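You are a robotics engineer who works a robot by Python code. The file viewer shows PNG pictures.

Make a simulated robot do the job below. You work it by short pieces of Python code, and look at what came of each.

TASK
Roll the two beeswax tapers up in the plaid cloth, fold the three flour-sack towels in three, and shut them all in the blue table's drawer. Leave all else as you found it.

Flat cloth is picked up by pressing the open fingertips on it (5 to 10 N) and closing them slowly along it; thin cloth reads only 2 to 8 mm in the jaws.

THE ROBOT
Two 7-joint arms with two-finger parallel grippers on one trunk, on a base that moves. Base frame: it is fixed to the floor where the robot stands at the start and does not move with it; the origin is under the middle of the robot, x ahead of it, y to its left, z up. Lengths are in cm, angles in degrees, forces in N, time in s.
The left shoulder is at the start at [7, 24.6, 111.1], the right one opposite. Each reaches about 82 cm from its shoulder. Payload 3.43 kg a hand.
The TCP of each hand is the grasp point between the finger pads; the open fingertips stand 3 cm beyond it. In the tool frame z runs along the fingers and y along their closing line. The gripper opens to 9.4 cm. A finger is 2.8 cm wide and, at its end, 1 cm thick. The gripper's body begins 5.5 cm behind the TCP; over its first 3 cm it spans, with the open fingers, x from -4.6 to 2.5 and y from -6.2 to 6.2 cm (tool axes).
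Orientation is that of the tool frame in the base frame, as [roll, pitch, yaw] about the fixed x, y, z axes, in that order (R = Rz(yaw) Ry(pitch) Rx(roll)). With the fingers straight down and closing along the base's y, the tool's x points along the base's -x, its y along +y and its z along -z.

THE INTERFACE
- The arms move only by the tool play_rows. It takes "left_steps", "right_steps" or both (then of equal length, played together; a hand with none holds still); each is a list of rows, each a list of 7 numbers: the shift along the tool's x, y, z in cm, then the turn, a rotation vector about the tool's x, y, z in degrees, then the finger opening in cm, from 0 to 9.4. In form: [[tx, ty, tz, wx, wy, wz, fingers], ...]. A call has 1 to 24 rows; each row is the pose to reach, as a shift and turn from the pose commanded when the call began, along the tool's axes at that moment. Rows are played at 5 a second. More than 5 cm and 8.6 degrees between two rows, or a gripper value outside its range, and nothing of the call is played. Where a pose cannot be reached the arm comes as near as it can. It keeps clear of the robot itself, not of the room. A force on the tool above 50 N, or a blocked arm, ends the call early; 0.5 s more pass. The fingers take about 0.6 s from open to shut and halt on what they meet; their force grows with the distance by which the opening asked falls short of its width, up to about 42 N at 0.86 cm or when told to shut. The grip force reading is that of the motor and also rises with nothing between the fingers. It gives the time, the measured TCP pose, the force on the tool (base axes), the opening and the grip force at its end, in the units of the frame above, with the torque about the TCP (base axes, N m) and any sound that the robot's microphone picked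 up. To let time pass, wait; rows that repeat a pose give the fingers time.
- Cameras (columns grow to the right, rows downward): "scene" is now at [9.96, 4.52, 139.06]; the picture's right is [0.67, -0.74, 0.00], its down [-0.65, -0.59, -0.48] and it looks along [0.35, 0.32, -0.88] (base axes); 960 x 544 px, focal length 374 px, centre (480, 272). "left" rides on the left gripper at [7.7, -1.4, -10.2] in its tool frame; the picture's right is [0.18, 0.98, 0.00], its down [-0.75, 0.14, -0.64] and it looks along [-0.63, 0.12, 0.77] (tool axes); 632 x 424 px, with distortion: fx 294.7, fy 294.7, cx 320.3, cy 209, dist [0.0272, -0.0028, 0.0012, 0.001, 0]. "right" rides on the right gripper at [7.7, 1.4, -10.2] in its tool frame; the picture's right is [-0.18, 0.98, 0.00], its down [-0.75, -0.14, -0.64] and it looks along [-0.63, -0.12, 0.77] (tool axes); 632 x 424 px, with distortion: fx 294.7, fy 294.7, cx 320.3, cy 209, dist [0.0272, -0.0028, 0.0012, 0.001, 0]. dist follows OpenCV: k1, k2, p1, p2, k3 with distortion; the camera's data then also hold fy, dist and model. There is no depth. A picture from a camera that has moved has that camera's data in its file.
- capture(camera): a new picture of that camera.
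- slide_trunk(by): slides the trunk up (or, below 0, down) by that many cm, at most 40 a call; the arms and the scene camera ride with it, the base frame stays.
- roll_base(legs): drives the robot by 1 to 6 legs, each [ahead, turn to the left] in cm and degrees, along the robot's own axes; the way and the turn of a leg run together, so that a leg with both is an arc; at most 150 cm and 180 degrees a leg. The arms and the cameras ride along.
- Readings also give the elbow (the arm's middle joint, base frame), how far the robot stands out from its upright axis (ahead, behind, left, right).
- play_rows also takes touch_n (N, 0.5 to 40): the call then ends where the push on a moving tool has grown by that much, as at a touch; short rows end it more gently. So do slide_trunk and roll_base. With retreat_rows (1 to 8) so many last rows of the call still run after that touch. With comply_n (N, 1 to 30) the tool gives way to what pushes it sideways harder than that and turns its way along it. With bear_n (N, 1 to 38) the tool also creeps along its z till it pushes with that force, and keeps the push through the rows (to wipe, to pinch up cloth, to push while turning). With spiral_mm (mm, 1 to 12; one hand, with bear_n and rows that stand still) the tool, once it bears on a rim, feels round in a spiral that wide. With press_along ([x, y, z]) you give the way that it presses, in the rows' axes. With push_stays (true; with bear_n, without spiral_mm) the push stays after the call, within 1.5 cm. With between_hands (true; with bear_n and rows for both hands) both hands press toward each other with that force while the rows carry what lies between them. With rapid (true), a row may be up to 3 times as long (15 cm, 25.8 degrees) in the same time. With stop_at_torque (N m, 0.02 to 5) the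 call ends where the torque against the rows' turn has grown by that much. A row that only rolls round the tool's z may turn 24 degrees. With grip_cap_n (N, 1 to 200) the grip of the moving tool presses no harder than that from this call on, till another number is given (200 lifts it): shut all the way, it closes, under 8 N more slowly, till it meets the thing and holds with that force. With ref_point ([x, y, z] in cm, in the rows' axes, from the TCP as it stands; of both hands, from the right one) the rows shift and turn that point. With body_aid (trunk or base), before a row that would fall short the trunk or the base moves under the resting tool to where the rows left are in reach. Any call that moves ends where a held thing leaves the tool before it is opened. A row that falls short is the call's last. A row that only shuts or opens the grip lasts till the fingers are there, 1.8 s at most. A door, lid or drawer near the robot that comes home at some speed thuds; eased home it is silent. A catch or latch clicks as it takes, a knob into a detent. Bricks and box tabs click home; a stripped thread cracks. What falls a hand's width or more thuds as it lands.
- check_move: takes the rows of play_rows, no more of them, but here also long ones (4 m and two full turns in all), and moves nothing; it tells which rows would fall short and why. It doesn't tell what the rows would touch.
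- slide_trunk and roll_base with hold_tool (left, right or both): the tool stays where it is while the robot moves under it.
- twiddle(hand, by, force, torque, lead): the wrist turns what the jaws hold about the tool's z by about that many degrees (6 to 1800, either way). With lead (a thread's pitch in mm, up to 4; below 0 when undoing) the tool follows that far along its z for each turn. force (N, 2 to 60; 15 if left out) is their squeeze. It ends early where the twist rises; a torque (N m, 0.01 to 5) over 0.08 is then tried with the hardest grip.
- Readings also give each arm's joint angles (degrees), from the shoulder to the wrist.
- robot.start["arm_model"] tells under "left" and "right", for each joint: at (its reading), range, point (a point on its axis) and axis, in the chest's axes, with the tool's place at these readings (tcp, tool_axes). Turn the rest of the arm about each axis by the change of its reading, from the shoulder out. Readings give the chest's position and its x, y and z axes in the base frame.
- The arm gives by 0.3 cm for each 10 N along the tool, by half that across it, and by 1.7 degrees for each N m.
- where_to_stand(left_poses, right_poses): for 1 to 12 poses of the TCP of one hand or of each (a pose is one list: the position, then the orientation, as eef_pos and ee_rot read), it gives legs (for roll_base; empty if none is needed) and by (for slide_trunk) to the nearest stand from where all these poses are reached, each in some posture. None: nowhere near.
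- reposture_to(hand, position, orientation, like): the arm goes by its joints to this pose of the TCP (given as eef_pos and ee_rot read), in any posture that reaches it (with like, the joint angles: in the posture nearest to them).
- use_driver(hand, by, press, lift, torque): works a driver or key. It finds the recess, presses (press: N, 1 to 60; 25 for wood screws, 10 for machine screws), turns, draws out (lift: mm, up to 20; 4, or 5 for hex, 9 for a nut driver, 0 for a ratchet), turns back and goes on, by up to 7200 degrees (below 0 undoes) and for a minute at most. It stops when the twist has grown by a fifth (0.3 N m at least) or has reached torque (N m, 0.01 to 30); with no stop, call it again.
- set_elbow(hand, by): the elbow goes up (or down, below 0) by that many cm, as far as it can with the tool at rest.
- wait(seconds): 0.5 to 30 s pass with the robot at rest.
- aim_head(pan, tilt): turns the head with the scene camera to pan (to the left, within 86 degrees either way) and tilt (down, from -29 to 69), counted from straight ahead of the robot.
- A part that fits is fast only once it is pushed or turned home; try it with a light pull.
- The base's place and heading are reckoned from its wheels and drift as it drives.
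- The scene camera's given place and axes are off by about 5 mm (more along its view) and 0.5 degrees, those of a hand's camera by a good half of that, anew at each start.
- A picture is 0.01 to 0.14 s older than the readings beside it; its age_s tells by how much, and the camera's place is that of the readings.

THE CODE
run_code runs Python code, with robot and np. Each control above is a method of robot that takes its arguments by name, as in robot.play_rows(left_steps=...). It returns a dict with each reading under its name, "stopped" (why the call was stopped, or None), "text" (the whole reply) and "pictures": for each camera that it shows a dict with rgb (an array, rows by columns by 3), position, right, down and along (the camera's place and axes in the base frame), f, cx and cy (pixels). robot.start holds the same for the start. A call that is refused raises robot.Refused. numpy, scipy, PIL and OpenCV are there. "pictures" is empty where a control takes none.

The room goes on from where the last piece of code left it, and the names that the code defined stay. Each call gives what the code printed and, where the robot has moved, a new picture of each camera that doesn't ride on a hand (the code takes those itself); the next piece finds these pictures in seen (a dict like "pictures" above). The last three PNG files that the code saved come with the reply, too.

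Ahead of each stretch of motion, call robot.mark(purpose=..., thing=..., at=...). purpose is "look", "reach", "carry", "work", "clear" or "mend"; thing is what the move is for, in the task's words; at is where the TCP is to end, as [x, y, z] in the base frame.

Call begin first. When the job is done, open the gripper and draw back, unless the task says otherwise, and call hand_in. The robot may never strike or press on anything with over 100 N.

Request:
begin()

```text
The code runs in /workdir/runs/start0.
time: 0.0
left_eef_pos: [26.71, 38.96, 84.14]
left_ee_rot: [-179.9, 0.0, 179.8]
left_ft_force: [0.0, 0.0, 0.0]
left_wrist_torque: [0.0, 0.0, 0.0]
left_opening: 9.39
left_gripper_force: 0.0
left_joint angles: [137.2, -13.7, -38.4, 143.3, -109.1, 40.0, 66.7]
left_elbow: [28.1, 19.5, 130.5]
right_eef_pos: [29.29, 1.5, 84.16]
right_ee_rot: [-180.0, 0.0, 180.0]
right_ft_force: [0.0, 0.0, 0.0]
right_wrist_torque: [0.0, 0.0, 0.0]
right_opening: 9.39
right_gripper_force: 0.0
right_joint angles: [103.6, 13.3, 66.6, 123.0, 68.5, 78.0, -95.3]
right_elbow: [35.3, -28.6, 116.7]
trunk travel left (down, up): [-69.1, 14.9]
robot x, y, heading: [0.32, -0.28, -0.2]
stands out: [42.0, 27.0, 45.0, 36.0]
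chest position: [0.01, 0.01, 111.1]
chest axes: [[1.0, 0.0, -0.0001], [0.0, 1.0, -0.0001], [0.0001, 0.0001, 1.0]]
head pan, tilt: [42.4, 61.3]
at 0 s; pictures: scene
```

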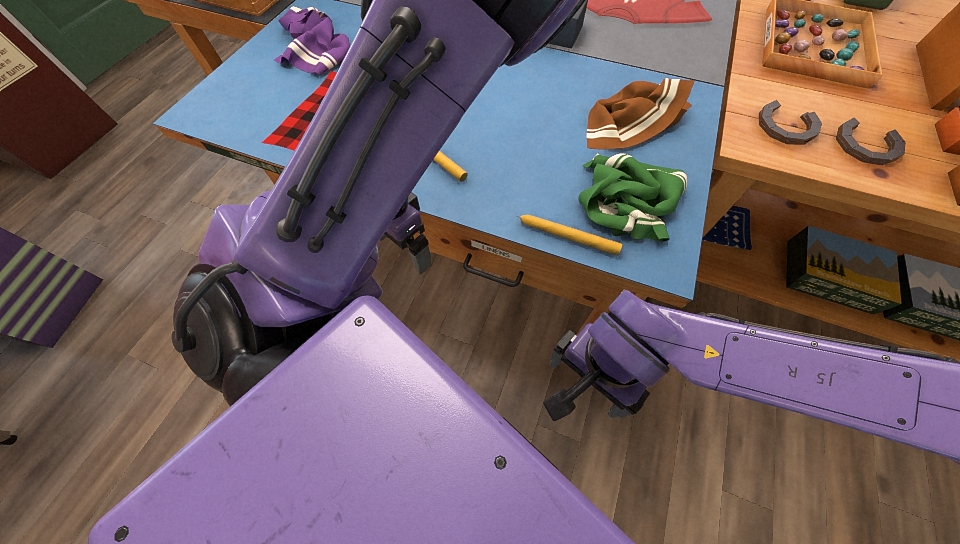

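```python
import json
from PIL import Image
for k,v in robot.start.items():
    if k not in ('pictures','text'): print(k, v)
print(robot.start['pictures'].keys())
for k,v in robot.start['pictures']['scene'].items():
    if k!='rgb': print(k,v)
for c in ['left','right']:
    r=robot.capture(camera=c)
    p=r['pictures'][c]
    print({k:v for k,v in p.items() if k!='rgb'})
    Image.fromarray(p['rgb']).save(f'{c}0.png')
Image.fromarray(robot.start['pictures']['scene']['rgb']).resize((1920,1088),Image.LANCZOS).save('s0.png')
print([m for m in dir(robot) if not m.startswith('_')])
```

```text
stopped None
time 0.0
left_eef_pos [26.71, 38.96, 84.14]
left_ee_rot [-179.9, 0.0, 179.8]
left_ft_force [0.0, 0.0, 0.0]
left_wrist_torque [0.0, 0.0, 0.0]
left_opening 9.39
left_gripper_force 0.0
left_joint angles [137.2, -13.7, -38.4, 143.3, -109.1, 40.0, 66.7]
left_elbow [28.1, 19.5, 130.5]
right_eef_pos [29.29, 1.5, 84.16]
right_ee_rot [-180.0, 0.0, 180.0]
right_ft_force [0.0, 0.0, 0.0]
right_wrist_torque [0.0, 0.0, 0.0]
right_opening 9.39
right_gripper_force 0.0
right_joint angles [103.6, 13.3, 66.6, 123.0, 68.5, 78.0, -95.3]
right_elbow [35.3, -28.6, 116.7]
trunk travel left (down, up) [-69.1, 14.9]
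robot x, y, heading [0.32, -0.28, -0.2]
stands out [42.0, 27.0, 45.0, 36.0]
chest position [0.01, 0.01, 111.1]
chest axes [[1.0, 0.0, -0.0001], [0.0, 1.0, -0.0001], [0.0001, 0.0001, 1.0]]
head pan, tilt [42.4, 61.3]
arm_model {'left': {'at': [137.24, -13.74, -38.35, 143.29, -109.13, 39.98, 66.71], 'range': [[-66.0, 170.0], [-23.0, 147.0], [-147.0, 147.0], [2.0, 144.0], [-164.0, 164.0], [-164.0, 164.0], [-172.0, 172.0]], 'point': [[6.99, 17.7, 0.01], [6.99, 24.62, 0.01], [12.71, 22.56, 6.21], [28.08, 19.53, 19.4], [29.53, 26.44, 10.83], [26.69, 38.96, -7.94], [26.69, 38.96, -13.44]], 'axis': [[0.0, -1.0, -0.0001], [-0.7343, -0.0001, 0.6788], [-0.6594, 0.2376, -0.7133], [-0.3292, 0.7617, 0.558], [0.1246, -0.5508, 0.8253], [-0.7968, -0.3385, 0.5005], [-0.0001, 0.001, 1.0]], 'slides': [False, False, False, False, False, False, False], 'tcp': [26.69, 38.94, -26.94], 'tool_axes': [[-1.0, 0.0042, -0.0001], [0.0042, 1.0, -0.001], [0.0001, -0.001, -1.0]]}, 'right': {'at': [103.58, 13.31, 66.63, 122.96, 68.5, 77.97, -95.25], 'range': [[-66.0, 170.0], [-23.0, 147.0], [-147.0, 147.0], [2.0, 144.0], [-164.0, 164.0], [-164.0, 164.0], [-172.0, 172.0]], 'point': [[6.99, -17.72, 0.01], [6.99, -24.64, 0.01], [15.2, -26.64, 1.99], [35.26, -28.65, 5.63], [35.27, -18.42, 1.31], [29.26, 1.48, -7.93], [29.26, 1.48, -13.43]], 'axis': [[0.0, -1.0, -0.0001], [0.2349, 0.0001, -0.972], [0.9459, -0.2302, 0.2286], [-0.1269, 0.3859, 0.9138], [-0.2642, 0.8748, -0.4062], [-0.8622, 0.079, -0.5004], [0.0004, 0.0004, -1.0]], 'slides': [False, False, False, False, False, False, False], 'tcp': [29.27, 1.48, -26.93], 'tool_axes': [[-1.0, -0.0005, -0.0004], [-0.0005, 1.0, 0.0004], [0.0004, 0.0004, -1.0]]}}
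dict_keys(['scene', 'right', 'left'])
position [  9.96   4.52 139.06]
right [ 0.6737 -0.739   0.    ]
down [-0.6482 -0.5909 -0.4802]
along [ 0.3549  0.3235 -0.8771]
f 374.0
cx 480.0
cy 272.0
age_s 0.046
{'position': array([18.96, 37.52, 94.3 ]), 'right': array([-0.1801,  0.9837, -0.0015]), 'down': array([0.7553, 0.1393, 0.6404]), 'along': array([ 0.6301,  0.1142, -0.768 ]), 'f': 294.7, 'cx': 320.3, 'cy': 209.0, 'fy': 294.7, 'dist': array([ 0.0272, -0.0028,  0.0012,  0.001 ,  0.    ]), 'model': 'radial', 'age_s': 0.044}
{'position': array([21.55,  2.86, 94.33]), 'right': array([ 1.834e-01,  9.830e-01, -7.000e-04]), 'down': array([ 0.7547, -0.1403,  0.641 ]), 'along': array([ 0.63  , -0.1181, -0.7677]), 'f': 294.7, 'cx': 320.3, 'cy': 209.0, 'fy': 294.7, 'dist': array([ 0.0272, -0.0028,  0.0012,  0.001 ,  0.    ]), 'model': 'radial', 'age_s': 0.023}
['Refused', 'start']
at 0 s; pictures: left0.png, right0.png, s0.png
```

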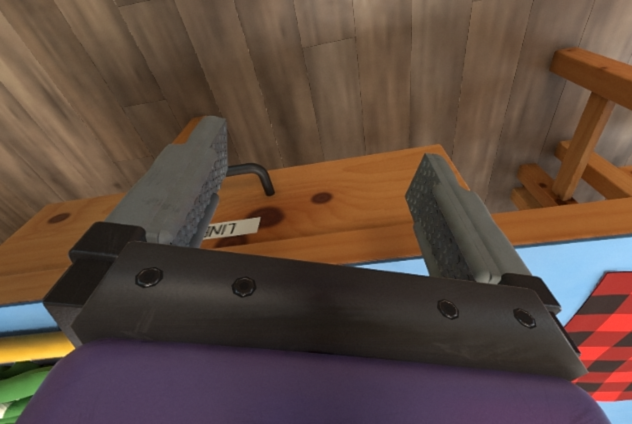

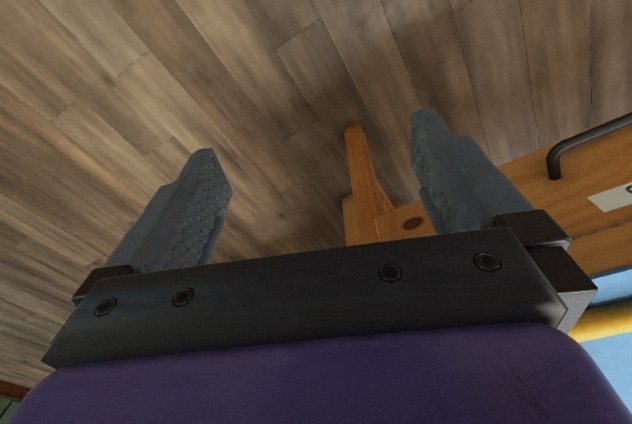

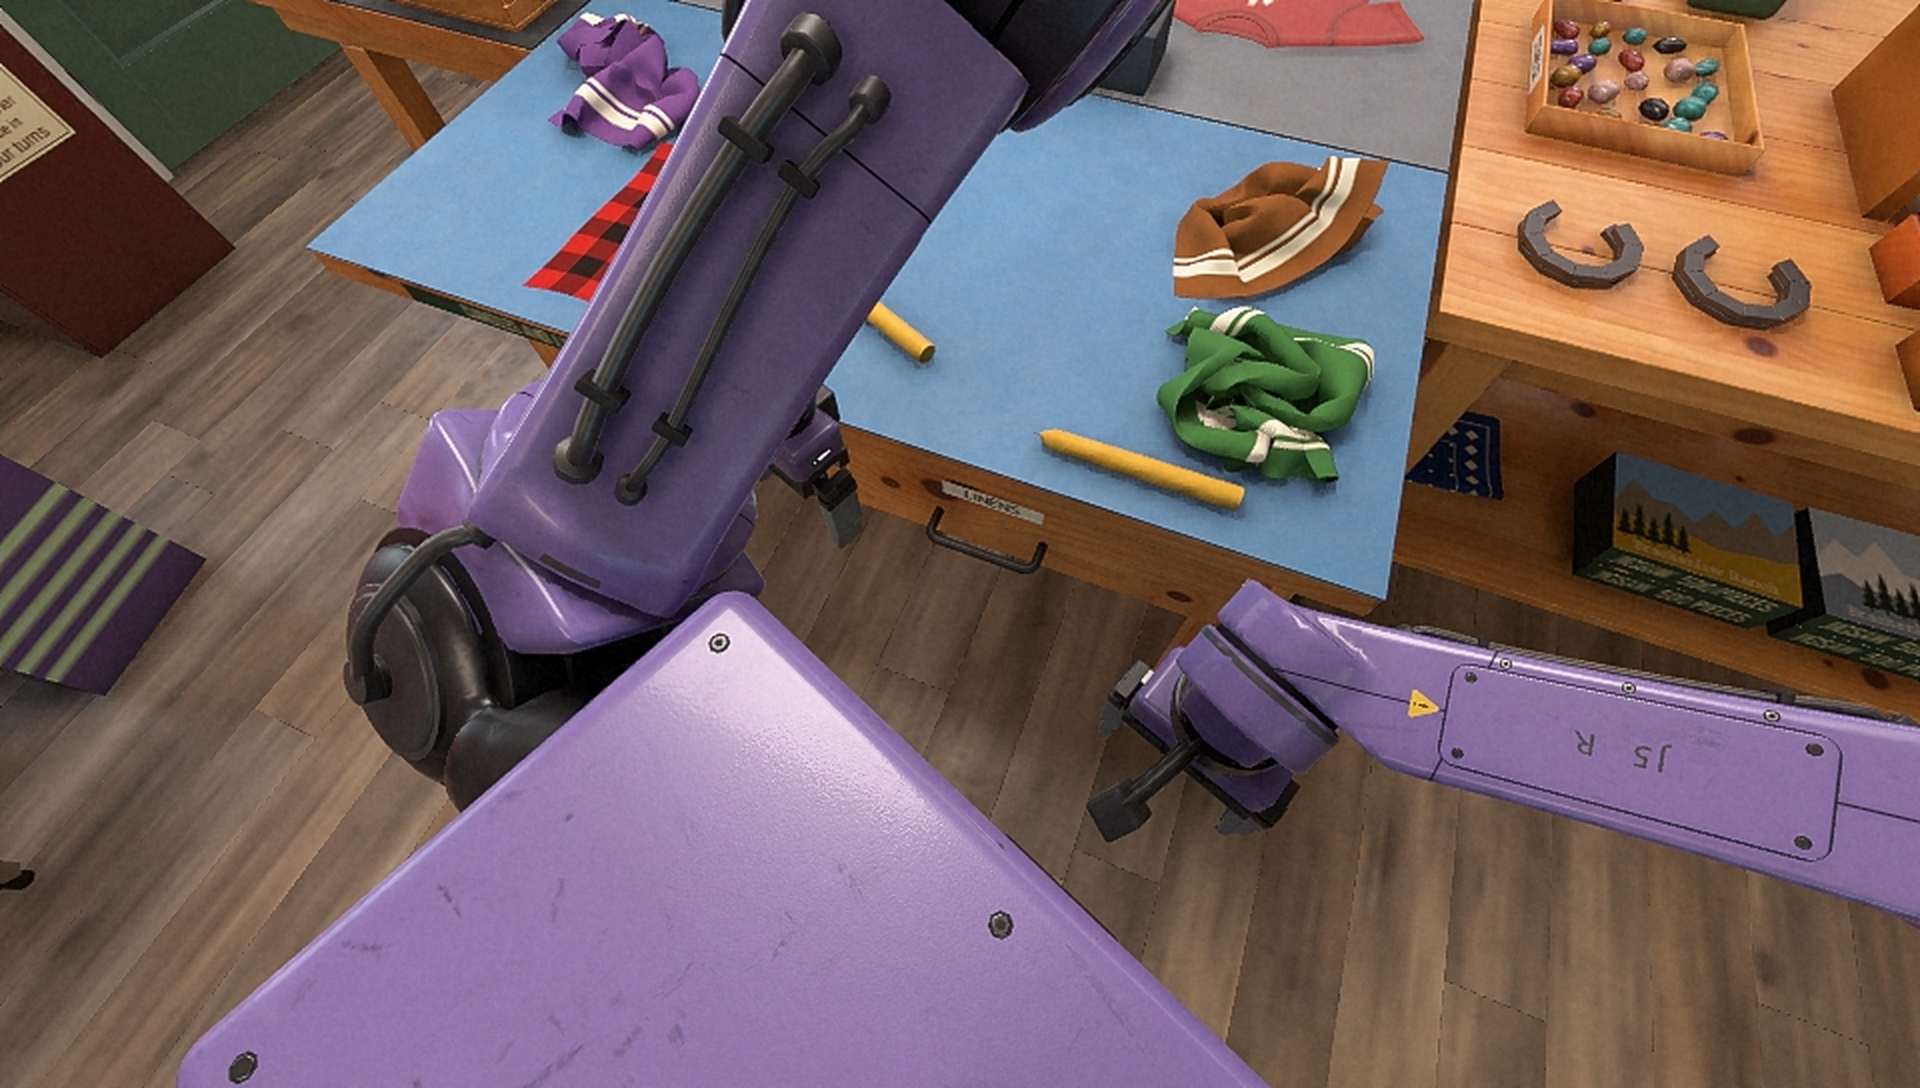

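```python
import cv2, numpy as np
from PIL import Image, ImageDraw
from scipy.spatial.transform import Rotation as Rot
np.set_printoptions(precision=2, suppress=True, linewidth=160)
def ray(p,u,v):
    if 'dist' in p and p['dist'] is not None:
        K=np.array([[p['f'],0,p['cx']],[0,p.get('fy',p['f']),p['cy']],[0,0,1.]])
        x,y=cv2.undistortPoints(np.array([[[u,v]]],float),K,np.array(p['dist'],float))[0,0]
    else:
        x=(u-p['cx'])/p['f']; y=(v-p['cy'])/p['f']
    d=np.array(p['right'])*x+np.array(p['down'])*y+np.array(p['along'])
    return np.array(p['position'],float), d/np.linalg.norm(d)
def onz(p,u,v,z):
    o,d=ray(p,u,v); return o+d*(z-o[2])/d[2]
def proj(p,P):
    P=np.atleast_2d(np.array(P,float))-np.array(p['position'])
    x=P@np.array(p['right']);y=P@np.array(p['down']);z=P@np.array(p['along'])
    x=x/z;y=y/z
    if 'dist' in p and p['dist'] is not None:
        k1,k2,p1,p2,k3=p['dist']; r2=x*x+y*y
        f=1+k1*r2+k2*r2*r2+k3*r2**3
        x,y=x*f+2*p1*x*y+p2*(r2+2*x*x), y*f+p1*(r2+2*y*y)+2*p2*x*y
    return np.stack([x*p['f']+p['cx'],y*p.get('fy',p['f'])+p['cy']],-1)
def tri(*obs):
    A=np.zeros((3,3));b=np.zeros(3);rs=[]
    for p,u,v in obs:
        o,d=ray(p,u,v);M=np.eye(3)-np.outer(d,d);A+=M;b+=M@o;rs.append((o,M))
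    X=np.linalg.solve(A,b)
    return X,[float(np.linalg.norm(M@(X-o))) for o,M in rs]
S0=robot.start['pictures']['scene']
L0=robot.capture(camera='left')['pictures']['left']; R0=robot.capture(camera='right')['pictures']['right']
def crop(p,box,s=4,name='c.png'):
    im=Image.fromarray(p['rgb']).crop(box); im=im.resize((im.width*s,im.height*s),Image.BICUBIC); im.save(name)
crop(S0,(420,200,720,330),5,'a.png'); crop(L0,(170,120,632,424),3,'b.png'); crop(R0,(320,80,632,360),4,'c.png')
```

```text
at 0 s; pictures: a.png, b.png, c.png
```

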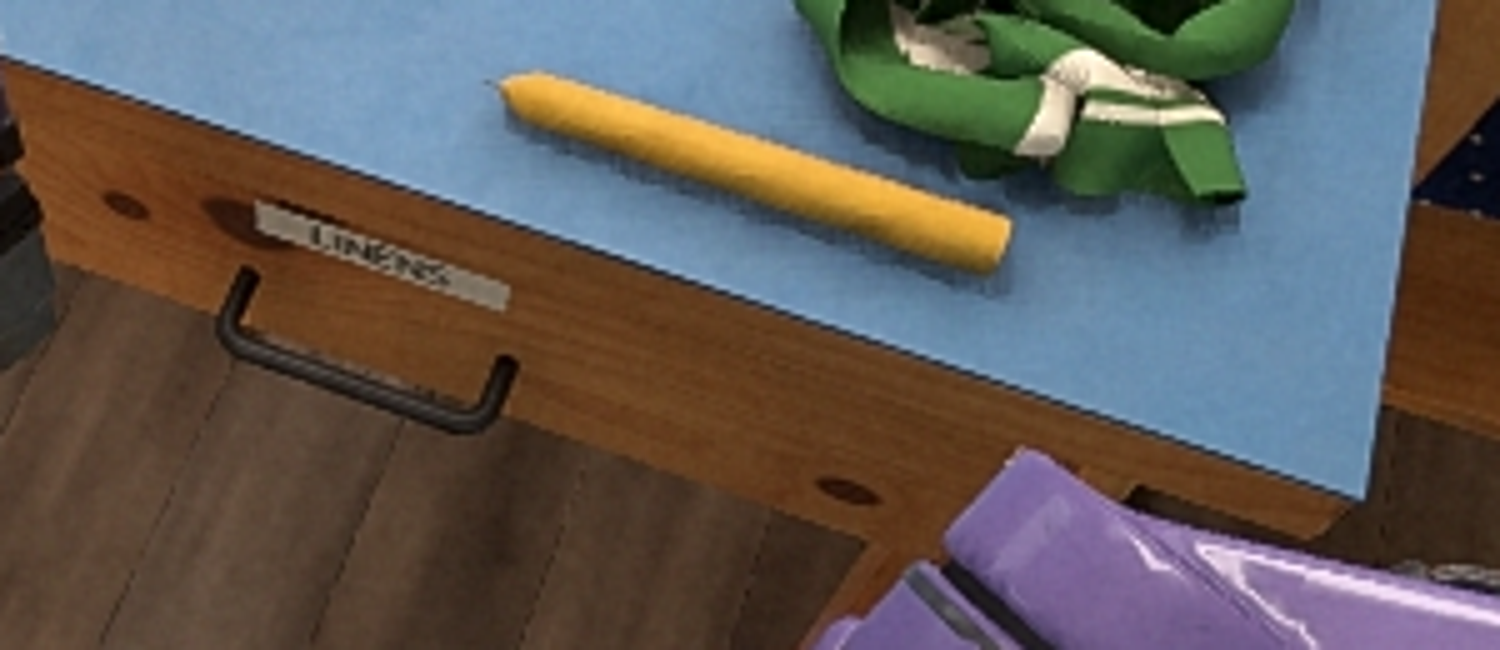

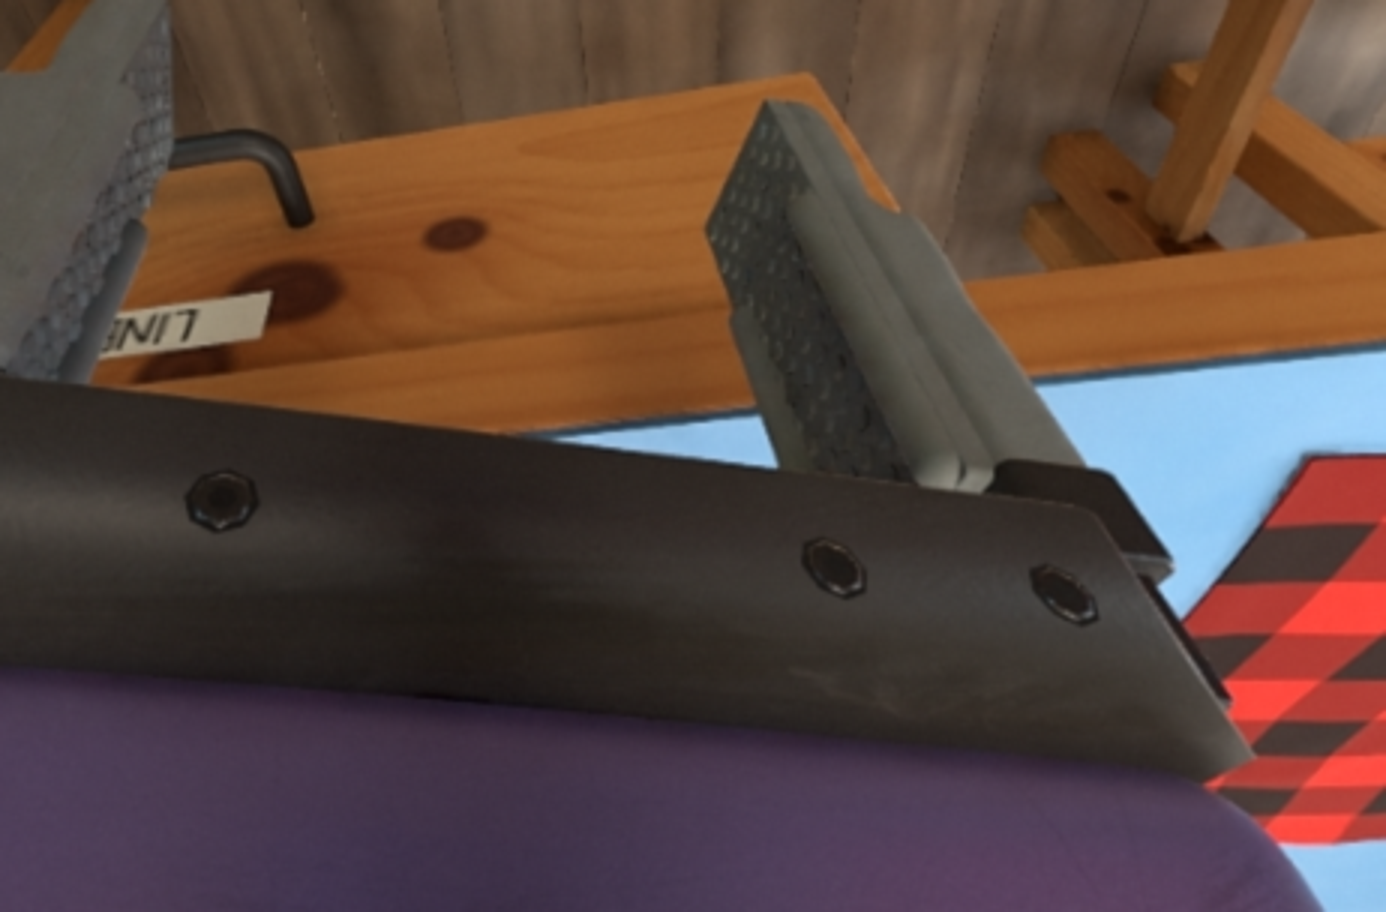

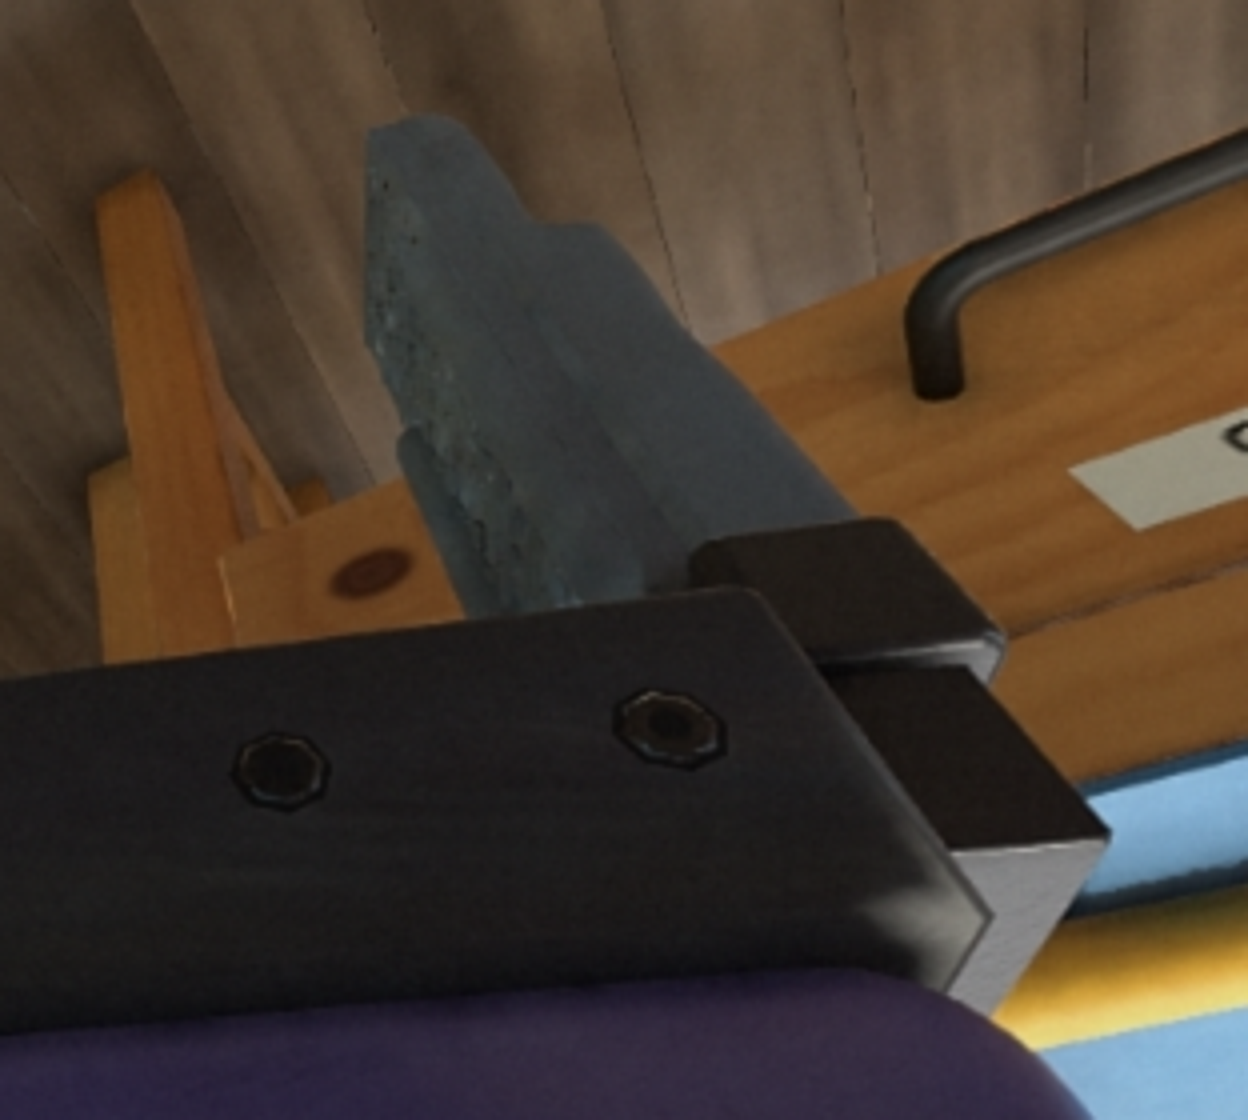

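```python
sa=lambda x,y:(S0,420+x/5-.4,200+y/5-.4)
lb=lambda x,y:(L0,170+x/3-.33,120+y/3-.33)
rc=lambda x,y:(R0,320+x/4-.37,80+y/4-.37)
print('knot L',tri(sa(126,206),lb(455,233)))
print('handle L root',tri(sa(250,272),lb(300,220)))
print('label L top',tri(sa(256,201),lb(263,337)))
print('label L bot',tri(sa(256,230),lb(272,291)))
print('handle R root',tri(sa(507,361),rc(938,388)))
print('knot R',tri(sa(848,491),rc(372,573)))
print('label R top',tri(sa(510,285),rc(1138,530)))
print('label R bot',tri(sa(508,312),rc(1068,468)))
for z in (72,74,76,78,80):
    print(z,[onz(S0,*uv,z)[:2] for uv in [(154,123),(692.5,299.5),(724,86),(420,211)]], [onz(*lb(*uv),z)[:2] for uv in [(560,436),(1380,347)]], onz(*rc(1240,755),z)[:2])
```

```text
knot L (array([38.68, 41.37, 68.73]), [0.3750673617573753, 0.37506736175739175])
handle L root (array([40.5 , 35.6 , 67.07]), [0.4543965509116823, 0.4543965509116779])
label L top (array([40.74, 35.19, 73.19]), [0.3287729144117996, 0.32877291441181794])
label L bot (array([40.6 , 35.15, 71.07]), [0.36390351862812165, 0.36390351862811315])
handle R root (array([45.11, 24.87, 66.33]), [0.46868191612770227, 0.46868191612771865])
knot R (array([52.02, 10.3 , 63.33]), [0.2354800978172786, 0.23548009781728613])
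label R top (array([44.69, 25.22, 73.01]), [0.47849175272190264, 0.4784917527219097])
label R bot (array([44.74, 25.18, 70.7 ]), [0.569001418022979, 0.5690014180229771])
72 [array([ 12.49, 122.16]), array([60.68, -5.76]), array([127.29,  18.73]), array([39.56, 49.72])] [array([44.86, 46.51]), array([34.91, 72.78])] [54.99 32.58]
74 [array([ 12.42, 118.65]), array([59.16, -5.45]), array([123.79,  18.31]), array([38.67, 48.38])] [array([42.54, 45.7 ]), array([33.48, 69.62])] [51.99 29.92]
76 [array([ 12.34, 115.14]), array([57.65, -5.14]), array([120.29,  17.88]), array([37.79, 47.03])] [array([40.22, 44.89]), array([32.05, 66.46])] [49.   27.26]
78 [array([ 12.27, 111.64]), array([56.14, -4.84]), array([116.8 ,  17.46]), array([36.91, 45.68])] [array([37.89, 44.09]), array([30.62, 63.29])] [46.  24.6]
80 [array([ 12.19, 108.13]), array([54.62, -4.53]), array([113.3 ,  17.03]), array([36.03, 44.33])] [array([35.57, 43.28]), array([29.19, 60.13])] [43.01 21.93]
at 0 s; pictures: none, as the robot has not moved
```

```python
TH=np.radians(20.6); ZT=78.5
def Rz(a): 
    c,s=np.cos(a),np.sin(a); return np.array([[c,-s,0],[s,c,0],[0,0,1.]])
def T2B(P): return np.array(P,float)@Rz(TH).T
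def B2T(P): return np.array(P,float)@Rz(TH)
def topview(p,z=None,X=(40,125),Y=(-35,110),s=10,name='top.png',grid=10,pts=None):
    z=ZT if z is None else z
    xs=np.arange(X[1],X[0],-1/s); ys=np.arange(Y[1],Y[0],-1/s)
    XX,YY=np.meshgrid(xs,ys,indexing='ij')
    P=T2B(np.stack([XX.ravel(),YY.ravel(),np.full(XX.size,z)],-1))
    uv=proj(p,P).reshape(XX.shape+(2,)).astype(np.float32)
    beh=((P-np.array(p['position']))@np.array(p['along'])).reshape(XX.shape)<1
    uv[beh]=-10
    im=cv2.remap(p['rgb'],uv[...,0],uv[...,1],cv2.INTER_CUBIC)
    raw=im.copy()
    if name:
        I=Image.fromarray(im);d=ImageDraw.Draw(I,'RGBA')
        if grid:
            for x in np.arange(np.ceil(X[0]/grid)*grid,X[1],grid):
                d.line([(0,(X[1]-x)*s),(I.width,(X[1]-x)*s)],fill=(255,255,255,70)); d.text((2,(X[1]-x)*s),f'{x:.0f}',fill=(255,255,0,255),font_size=15)
            for y in np.arange(np.ceil(Y[0]/grid)*grid,Y[1],grid):
                d.line([((Y[1]-y)*s,0),((Y[1]-y)*s,I.height)],fill=(255,255,255,70)); d.text(((Y[1]-y)*s+2,2),f'{y:.0f}',fill=(255,255,0,255),font_size=15)
        for q in (pts or []):
            u=(Y[1]-q[1])*s;v=(X[1]-q[0])*s; d.ellipse([u-4,v-4,u+4,v+4],outline=(255,0,255,255),width=2)
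        I.save(name)
    return raw
topview(S0)
print(B2T(onz(S0,263,143,ZT)),B2T(onz(*lb(1308,457),ZT)))
AM=robot.start['arm_model']
def fk(hand,q,allpts=False):
    m=AM[hand]; R=np.eye(3); t=np.zeros(3); pts=[];axs=[]
    for i in range(7):
        p=R@np.array(m['point'][i])+t; a=R@np.array(m['axis'][i]); a/=np.linalg.norm(a)
        pts.append(p);axs.append(a)
        Ri=Rot.from_rotvec(a*np.radians(q[i]-m['at'][i])).as_matrix()
        R=Ri@R; t=Ri@(t-p)+p
    tcp=R@np.array(m['tcp'])+t; Rt=R@np.array(m['tool_axes']).T
    return (tcp,Rt,np.array(pts),np.array(axs)) if allpts else (tcp,Rt)
for h in ('left','right'):
    t,R,pts,axs=fk(h,[0,0,0,0,0,0,0],True); print(h,t,R,pts,axs,sep='\n')
```

```text
[54.49 71.29 78.5 ] [54.63 47.95 78.5 ]
left
[  7.02  24.62 -81.37]
[[-1.  0.  0.]
 [ 0.  1.  0.]
 [-0.  0. -1.]]
[[  6.99  17.7    0.01]
 [  6.99  24.62   0.01]
 [  7.    24.62  -8.67]
 [  4.03  24.62 -28.94]
 [  7.01  24.62 -39.63]
 [  7.02  24.62 -62.37]
 [  7.02  24.62 -67.87]]
[[ 0.   -1.   -0.  ]
 [ 1.   -0.    0.  ]
 [-0.   -0.    1.  ]
 [ 0.    1.    0.  ]
 [-0.   -0.    1.  ]
 [-0.   -0.87  0.5 ]
 [-0.   -0.    1.  ]]
right
[  7.   -24.64 -81.39]
[[-1.  0.  0.]
 [ 0.  1.  0.]
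 [-0.  0. -1.]]
[[  6.99 -17.72   0.01]
 [  6.99 -24.64   0.01]
 [  6.99 -24.64  -8.67]
 [  4.02 -24.63 -28.94]
 [  6.99 -24.63 -39.64]
 [  6.99 -24.63 -62.39]
 [  6.99 -24.63 -67.89]]
[[ 0.   -1.   -0.  ]
 [-1.    0.   -0.  ]
 [ 0.    0.   -1.  ]
 [ 0.    1.    0.  ]
 [ 0.    0.   -1.  ]
 [-0.   -0.87 -0.5 ]
 [ 0.    0.   -1.  ]]
at 0 s; pictures: top.png
```

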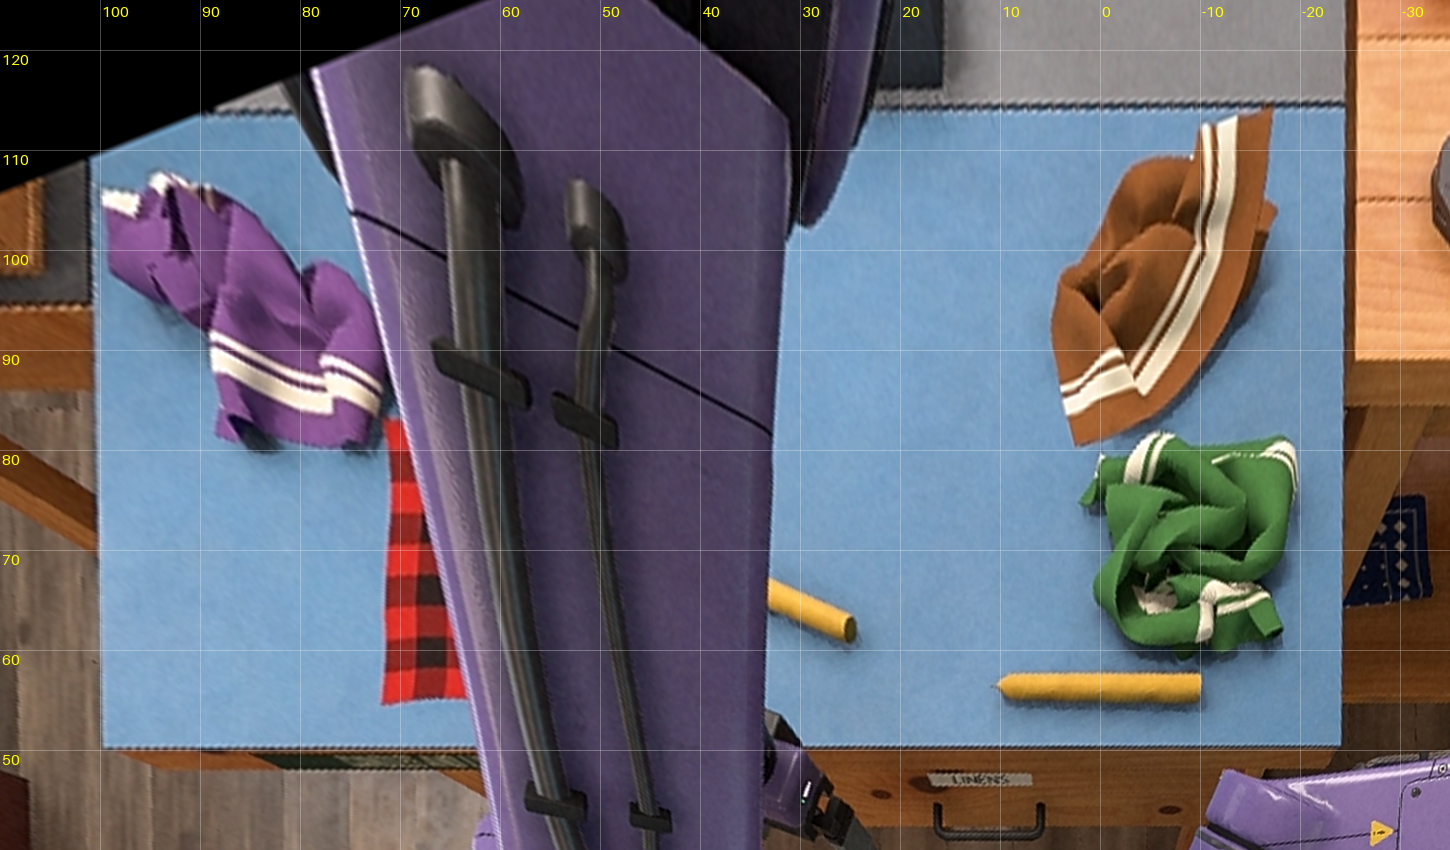

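```python
topview(S0,z=0,X=(-60,200),Y=(-100,260),s=4,name='floor.png',grid=20)
# legs seen by hand cameras
for uv in [(1045,160),(1090,130),(1030,210),(1160,75),(1190,235)]:
    print(uv,B2T(onz(*lb(*uv),0)))
for uv in [(100,200),(150,172),(92,475),(320,485)]:
    print(uv,B2T(onz(*rc(*uv),0)))
# drawer front corners on the plane X=50.6
def onX(p,u,v,X):
    o,d=ray(p,u,v);o=B2T(o);d=B2T(d);return o+d*(X-o[0])/d[0]
print('drawer', onX(*lb(810,73),50.8), onX(*rc(222,558),50.8), onX(*lb(730,300),50.8), onX(*lb(1380,235),50.5))
for P in [[38.68,41.37,68.73],[40.5,35.6,67.07],[45.11,24.87,66.33],[52.02,10.3,63.33]]: print(B2T(P))
```

```text
(1045, 160) [104.01  90.06  -0.  ]
(1090, 130) [100.42  94.25   0.  ]
(1030, 210) [111.81  90.03   0.  ]
(1160, 75) [94.04 99.99  0.  ]
(1190, 235) [119.77 111.23   0.  ]
(100, 200) [ 62.72 -20.46   0.  ]
(150, 172) [ 62.69 -15.72   0.  ]
(92, 475) [ 88.41 -35.09   0.  ]
(320, 485) [101.51 -15.9    0.  ]
drawer [50.8  39.98 60.6 ] [ 50.8  -13.21  61.2 ] [50.8  33.71 73.54] [50.5  50.8  74.48]
[50.76 25.12 68.73]
[50.44 19.07 67.07]
[50.98  7.41 66.33]
[52.32 -8.66 63.33]
at 0 s; pictures: floor.png
```

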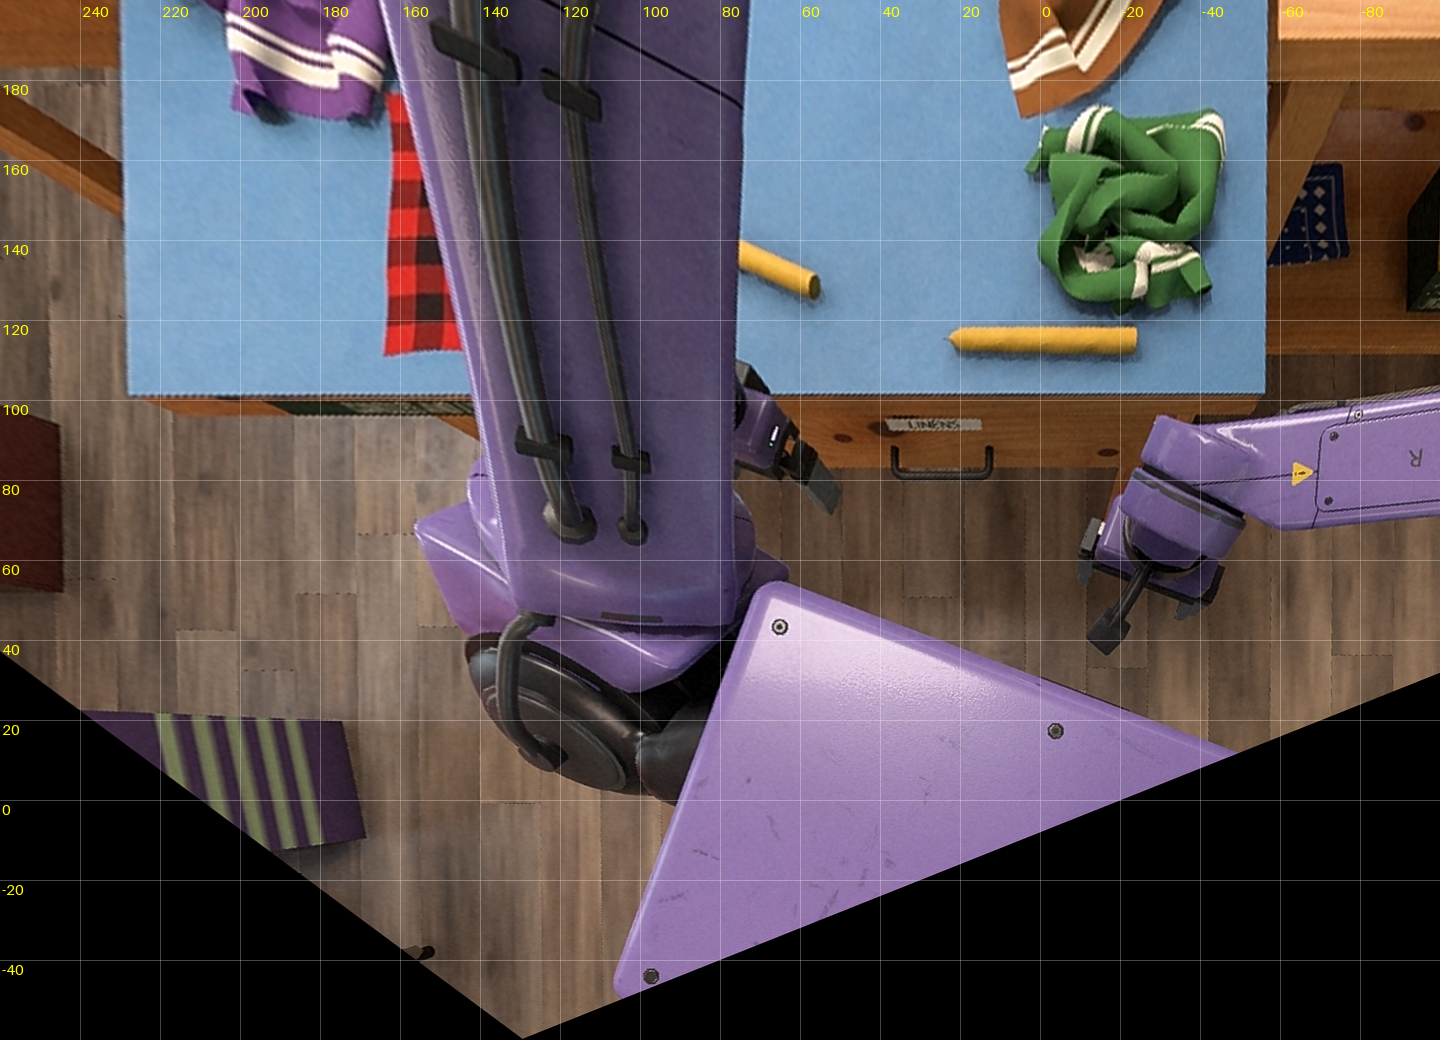

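```python
from scipy.optimize import least_squares
from scipy.spatial.transform import Slerp
ST={k:v for k,v in robot.start.items() if k!='pictures'}
def upd(r):
    for k,v in r.items():
        if k not in('pictures',): ST[k]=v
    return r
RD=np.array([[-1,0,0],[0,1,0],[0,0,-1.]])
def ori(yaw=0,tilt=0,tdir=0):
    # fingers down, turned by yaw; fingertips then lean by tilt toward heading tdir (all in table axes)
    a=np.radians(tdir); ax=np.array([np.sin(a),-np.cos(a),0])
    return Rot.from_rotvec(ax*np.radians(tilt)).as_matrix()@Rz(np.radians(yaw))@RD
def pose(h):
    return B2T(ST[h+'_eef_pos']), Rz(-TH)@Rot.from_euler('xyz',ST[h+'_ee_rot'],degrees=True).as_matrix()
def eul(Rb): return Rot.from_matrix(Rb).as_euler('xyz',degrees=True).tolist()
def ik(hand,p,R,q0,wq=0.002,elb=None):
    # p,R in chest axes
    rg=np.array(AM[hand]['range']); q0=np.clip(np.array(q0,float),rg[:,0]+2.01,rg[:,1]-2.01)
    def f(q):
        t,Rt,pts,_=fk(hand,q,True)
        r=[t-p, 20*Rot.from_matrix(Rt@R.T).as_rotvec(), wq*(q-q0)]
        if elb is not None: r.append([0.1*(pts[3][2]-elb)])
        return np.concatenate(r)
    s=least_squares(f,q0,bounds=(rg[:,0]+2,rg[:,1]-2))
    t,Rt,pts,_=fk(hand,s.x,True)
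    return s.x,np.linalg.norm(s.fun[:6]),pts[3]
print(ori(0,30,0)[:,2])
for h,sg in (('left',1),('right',-1)):
    for yaw in (0,-90*sg):
        for elb in (-10,0,10):
            q,e,el=ik(h,np.array([38,sg*30,-20.]),ori(yaw),ST[h+'_joint angles'],elb=elb)
            print(h,yaw,elb,q.round(0),round(e,2),el)
```

```text
[ 0.5   0.   -0.87]
left 0 -10 [ 155.  -21.  -18.  131. -147.   46.  121.] 0.24 [21.18 15.11 23.57]
left 0 0 [ 155.  -21.  -18.  131. -147.   45.  122.] 0.17 [21.09 15.11 23.62]
left 0 10 [ 155.  -21.  -18.  131. -147.   45.  122.] 0.1 [21.01 15.1  23.67]
left -90 -10 [ 155.  -21.  -18.  131. -147.   46.   31.] 0.24 [21.18 15.11 23.57]
left -90 0 [ 155.  -21.  -18.  131. -147.   45.   32.] 0.17 [21.09 15.11 23.62]
left -90 10 [ 155.  -21.  -18.  131. -147.   45.   32.] 0.1 [21.   15.1  23.67]
right 0 -10 [  46.   80.  133.  131.   46.  116. -170.] 0.16 [ 13.46 -52.81  -3.34]
right 0 0 [  95.   83.   82.  131.   55.  107. -166.] 0.0 [ 13.56 -52.99   0.24]
right 0 10 [ 158.   67.   15.  131.   77.   83. -157.] 0.0 [ 14.22 -51.01   9.98]
right 90 -10 [ 155.  -21.  -18.  131.   56.  -46. -125.] 0.24 [ 21.16 -15.14  23.58]
right 90 0 [ 155.  -21.  -18.  131.   56.  -45. -125.] 0.17 [ 21.07 -15.13  23.64]
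right 90 10 [ 155.  -21.  -18.  131.   56.  -45. -125.] 0.1 [ 20.98 -15.13  23.69]
at 0 s; pictures: none, as the robot has not moved
```

```python
def sols(hand,p,R,n=40,seed=0):
    rng=np.random.default_rng(seed); rg=np.array(AM[hand]['range']); out=[]
    for i in range(n):
        q,e,el=ik(hand,p,R,rng.uniform(rg[:,0],rg[:,1]),wq=0.0005)
        if e<0.05: out.append((el[2],q,el))
    return sorted(out,key=lambda a:(np.sign(a[1][5]),a[0]))
for h,sg in (('left',1),('right',-1)):
    for yaw in (0,):
        print(h,yaw)
        for z,q,el in sols(h,np.array([42,sg*20,-25.]),ori(yaw),30): print(q.round(0),el.round(0))
```

```text
left 0
[  39.   49.  135.  122.  -64. -136.  107.] [ 22.  45. -14.]
[  43.   52.  130.  122.  -65. -131.  105.] [ 22.  46. -13.]
[  51.   55.  122.  122.  -66. -123.  102.] [ 22.  47. -10.]
[ 89.  59.  80. 122. -66. -98.  93.] [24. 48. -1.]
[ 92.  59.  77. 122. -66. -96.  92.] [24. 48.  0.]
[ 93.  59.  76. 122. -66. -95.  92.] [24. 48.  0.]
[108.  56.  60. 122. -64. -86.  88.] [25. 47.  4.]
[ -64.  128. -129.  122.  -63.  -79.   85.] [25. 46.  7.]
[129.  43.  36. 122. -59. -65.  79.] [26. 43. 12.]
[136.  34.  27. 122. -53. -54.  71.] [26. 40. 16.]
[140.  27.  22. 122. -47. -47.  65.] [26. 37. 18.]
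[144.  15.  15. 122. -31. -37.  50.] [26. 31. 21.]
[148. -15.   2. 122.  34. -32.  -5.] [24. 17. 22.]
[148. -12.   3. 122.  27. -31.   0.] [24. 19. 23.]
[148.  -7.   5. 122.  15. -30.   9.] [25. 21. 23.]
[ 31.  42. 145. 122.  -6. 151. 169.] [ 21.  43. -18.]
[  45.   53.  128.  122.   22.  129. -169.] [ 22.  46. -12.]
[  60.   58.  112.  122.   36.  116. -158.] [23. 48. -8.]
[  78.   60.   93.  122.   48.  105. -151.] [24. 48. -3.]
[  88.   59.   81.  122.   54.   98. -147.] [24. 48. -1.]
[ 113.   54.   54.  122.   70.   81. -140.] [25. 47.  6.]
[ 148.  -21.   -1.  122. -152.   36.  148.] [24. 14. 22.]
[ 145.   12.   14.  122.  134.   35. -152.] [26. 30. 22.]
right 0
[  39.   49.  135.  122.  -64. -136.  107.] [ 22. -45. -14.]
[  43.   52.  130.  122.  -65. -131.  105.] [ 22. -46. -13.]
[  51.   55.  122.  122.  -66. -123.  102.] [ 22. -47. -10.]
[ 89.  59.  80. 122. -66. -98.  93.] [ 24. -48.  -1.]
[ 92.  59.  77. 122. -66. -96.  92.] [ 24. -48.   0.]
[ 93.  59.  76. 122. -66. -95.  92.] [ 24. -48.   0.]
[108.  56.  60. 122. -64. -86.  88.] [ 25. -47.   4.]
[ -64.  128. -129.  122.  -63.  -79.   85.] [ 25. -46.   7.]
[129.  43.  36. 122. -59. -65.  79.] [ 26. -43.  12.]
[136.  34.  27. 122. -53. -54.  72.] [ 26. -40.  16.]
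[140.  27.  22. 122. -47. -47.  65.] [ 26. -37.  18.]
[144.  15.  15. 122. -31. -37.  50.] [ 26. -31.  21.]
[148. -15.   2. 122.  34. -32.  -5.] [ 24. -17.  22.]
[148. -12.   3. 122.  27. -31.  -0.] [ 24. -18.  23.]
[148.  -7.   5. 122.  15. -30.   9.] [ 25. -21.  23.]
[ 31.  42. 145. 122.  -6. 151. 169.] [ 21. -43. -18.]
[  46.   53.  128.  122.   22.  129. -169.] [ 22. -46. -12.]
[  60.   58.  112.  122.   36.  116. -158.] [ 23. -48.  -8.]
[  78.   60.   93.  122.   48.  105. -151.] [ 24. -48.  -3.]
[  88.   59.   81.  122.   54.   98. -147.] [ 24. -48.  -1.]
[ 113.   54.   54.  122.   70.   81. -140.] [ 25. -47.   6.]
[ 149.  -21.   -1.  122. -152.   36.  148.] [ 24. -14.  22.]
[ 145.   12.   14.  122.  134.   35. -152.] [ 26. -30.  22.]
at 0 s; pictures: none, as the robot has not moved
```

```python
def show(r=None):
    for h in ('left','right'):
        p,R=pose(h)
        print(h,'T',p,'z',R[:,2],'x',R[:,0],'open',ST[h+'_opening'],'gf',ST[h+'_gripper_force'],'F',B2T(ST[h+'_ft_force']),'q',np.round(ST[h+'_joint angles']).astype(int).tolist())
    if r is not None: print('t',r.get('time'),'stopped',r.get('stopped'), 'sound' , r.get('sound'))
robot.mark(purpose='reach',thing='beeswax tapers',at=[33,-36,104])
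r=upd(robot.slide_trunk(by=10)); print(r['text'])
like=[80,65,92,130,-66,-108,0]
r=upd(robot.reposture_to(hand='right',position=[34,-37,101],orientation=eul(ori(90)),like=like)); show(r)
robot.mark(purpose='reach',thing='beeswax tapers',at=[34,39,101])
r=upd(robot.reposture_to(hand='left',position=[34,39,101],orientation=eul(ori(-90)),like=like)); show(r)
print(r['text'])
def cap(c,name=None):
    p=robot.capture(camera=c)['pictures'][c]
    if name: Image.fromarray(p['rgb']).save(name)
    return p
L1=cap('left','l.png');R1=cap('right','r.png')
```

```text
time: 1.9
left_eef_pos: [26.74, 38.95, 94.1]
left_ee_rot: [-179.9, 0.0, 179.8]
left_ft_force: [0.1, -0.5, 0.1]
left_wrist_torque: [0.08, -0.01, -0.02]
left_opening: 9.39
left_gripper_force: 0.0
left_joint angles: [137.1, -13.7, -38.3, 143.2, -109.0, 40.0, 66.6]
left_elbow: [28.1, 19.5, 140.5]
right_eef_pos: [29.32, 1.54, 94.12]
right_ee_rot: [-180.0, 0.0, 180.0]
right_ft_force: [0.6, 0.5, 0.2]
right_wrist_torque: [-0.05, 0.09, 0.0]
right_opening: 9.39
right_gripper_force: 0.0
right_joint angles: [103.5, 13.2, 66.6, 122.9, 68.5, 77.9, -95.2]
right_elbow: [35.3, -28.6, 126.7]
trunk travel left (down, up): [-79.1, 4.9]
robot x, y, heading: [0.32, -0.28, -0.2]
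stands out: [42.0, 27.0, 45.0, 36.0]
chest position: [0.03, 0.02, 121.13]
chest axes: [[1.0, 0.0, -0.0003], [0.0, 1.0, -0.0001], [0.0003, 0.0001, 1.0]]
head pan, tilt: [42.4, 61.3]
left T [38.71 27.04 94.16] z [-0. -0. -1.] x [-0.93  0.36  0.  ] open 9.39 gf 0.0 F [-0.54 -0.01 -0.3 ] q [137, -14, -38, 143, -109, 40, 67]
right T [ 18.83 -46.62 100.97] z [-0.    0.01 -1.  ] x [-0.35 -0.94 -0.  ] open 9.39 gf 0.0 F [-0.13 -0.06  0.9 ] q [115, 101, 64, 135, -56, -113, -18]
t 6.0 stopped None sound None
left T [ 45.53  24.54 100.96] z [ 0. -0. -1.] x [ 0.36  0.93 -0.  ] open 9.39 gf 0.1 F [ 0.3  -0.33  0.  ] q [83, 102, 94, 133, -57, -105, -26]
right T [ 18.85 -46.6  101.  ] z [-0.  0. -1.] x [-0.35 -0.94 -0.  ] open 9.39 gf 0.1 F [ 0.05 -0.44  0.4 ] q [110, 101, 69, 135, -57, -112, -19]
t 10.8 stopped None sound None
time: 10.8
left_eef_pos: [33.99, 38.99, 100.96]
left_ee_rot: [179.9, 0.1, 89.8]
left_ft_force: [0.4, -0.2, 0.0]
left_wrist_torque: [0.04, 0.04, -0.01]
left_opening: 9.39
left_gripper_force: 0.1
left_joint angles: [83.2, 102.4, 94.1, 133.0, -57.4, -105.3, -26.2]
left_elbow: [3.7, 53.5, 121.7]
right_eef_pos: [34.04, -36.99, 101.0]
right_ee_rot: [179.7, 0.1, -89.8]
right_ft_force: [0.2, -0.4, 0.4]
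right_wrist_torque: [0.05, 0.03, 0.02]
right_opening: 9.39
right_gripper_force: 0.1
right_joint angles: [109.9, 100.6, 69.2, 134.6, -56.6, -112.1, -18.9]
right_elbow: [4.9, -53.6, 119.2]
trunk travel left (down, up): [-79.1, 4.9]
robot x, y, heading: [0.32, -0.28, -0.2]
stands out: [40.0, 27.0, 60.0, 60.0]
chest position: [0.02, -0.0, 121.08]
chest axes: [[1.0, 0.0, -0.0001], [0.0, 1.0, 0.0], [0.0001, 0.0, 1.0]]
head pan, tilt: [42.4, 61.3]
at 11 s; pictures: scene, l.png, r.png
```

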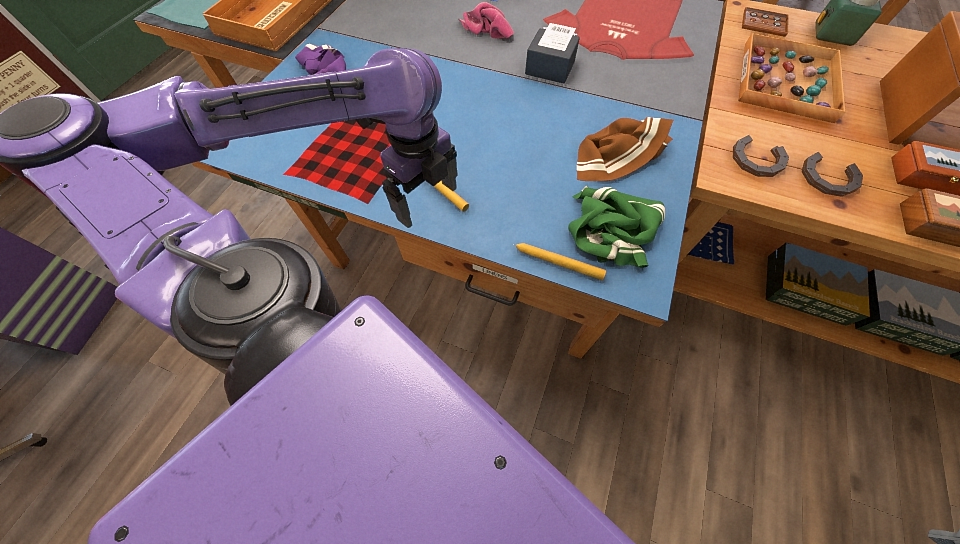

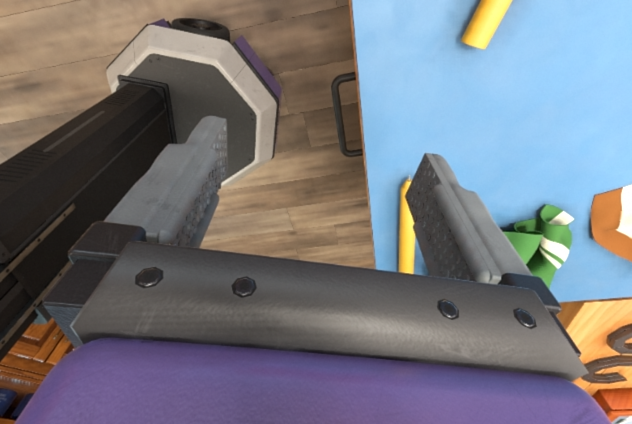

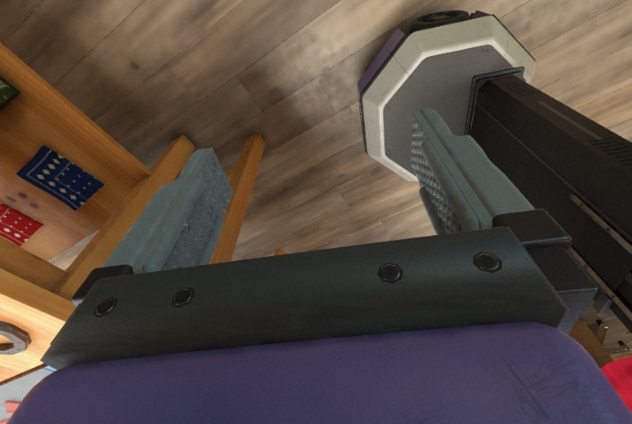

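```python
S1=seen['scene']
for nm,p in (('fl.png',L1),('fr.png',R1)):
    topview(p,z=0,X=(-160,120),Y=(-200,200),s=2.5,name=nm,grid=20)
# column foot
print(tri((L1,165,87),(R1,473,77)),)
for z in (20,25,30): print(z,onz(L1,165,87,z),onz(L1,120,78,z),onz(R1,473,77,z),onz(R1,522,68,z))
```

```text
(array([-18.82,  -0.98,  -6.12]), [0.4633374079950838, 0.46333740799508677])
20 [-7.76  9.59 20.  ] [-20.11   9.77  20.  ] [ -6.96 -10.8   20.  ] [-20.19 -10.66  20.  ]
25 [-5.55 11.63 25.  ] [-17.22  11.8   25.  ] [ -4.79 -12.67  25.  ] [-17.29 -12.53  25.  ]
30 [-3.34 13.67 30.  ] [-14.33  13.82  30.  ] [ -2.62 -14.53  30.  ] [-14.4 -14.4  30. ]
at 11 s; pictures: fl.png, fr.png
```

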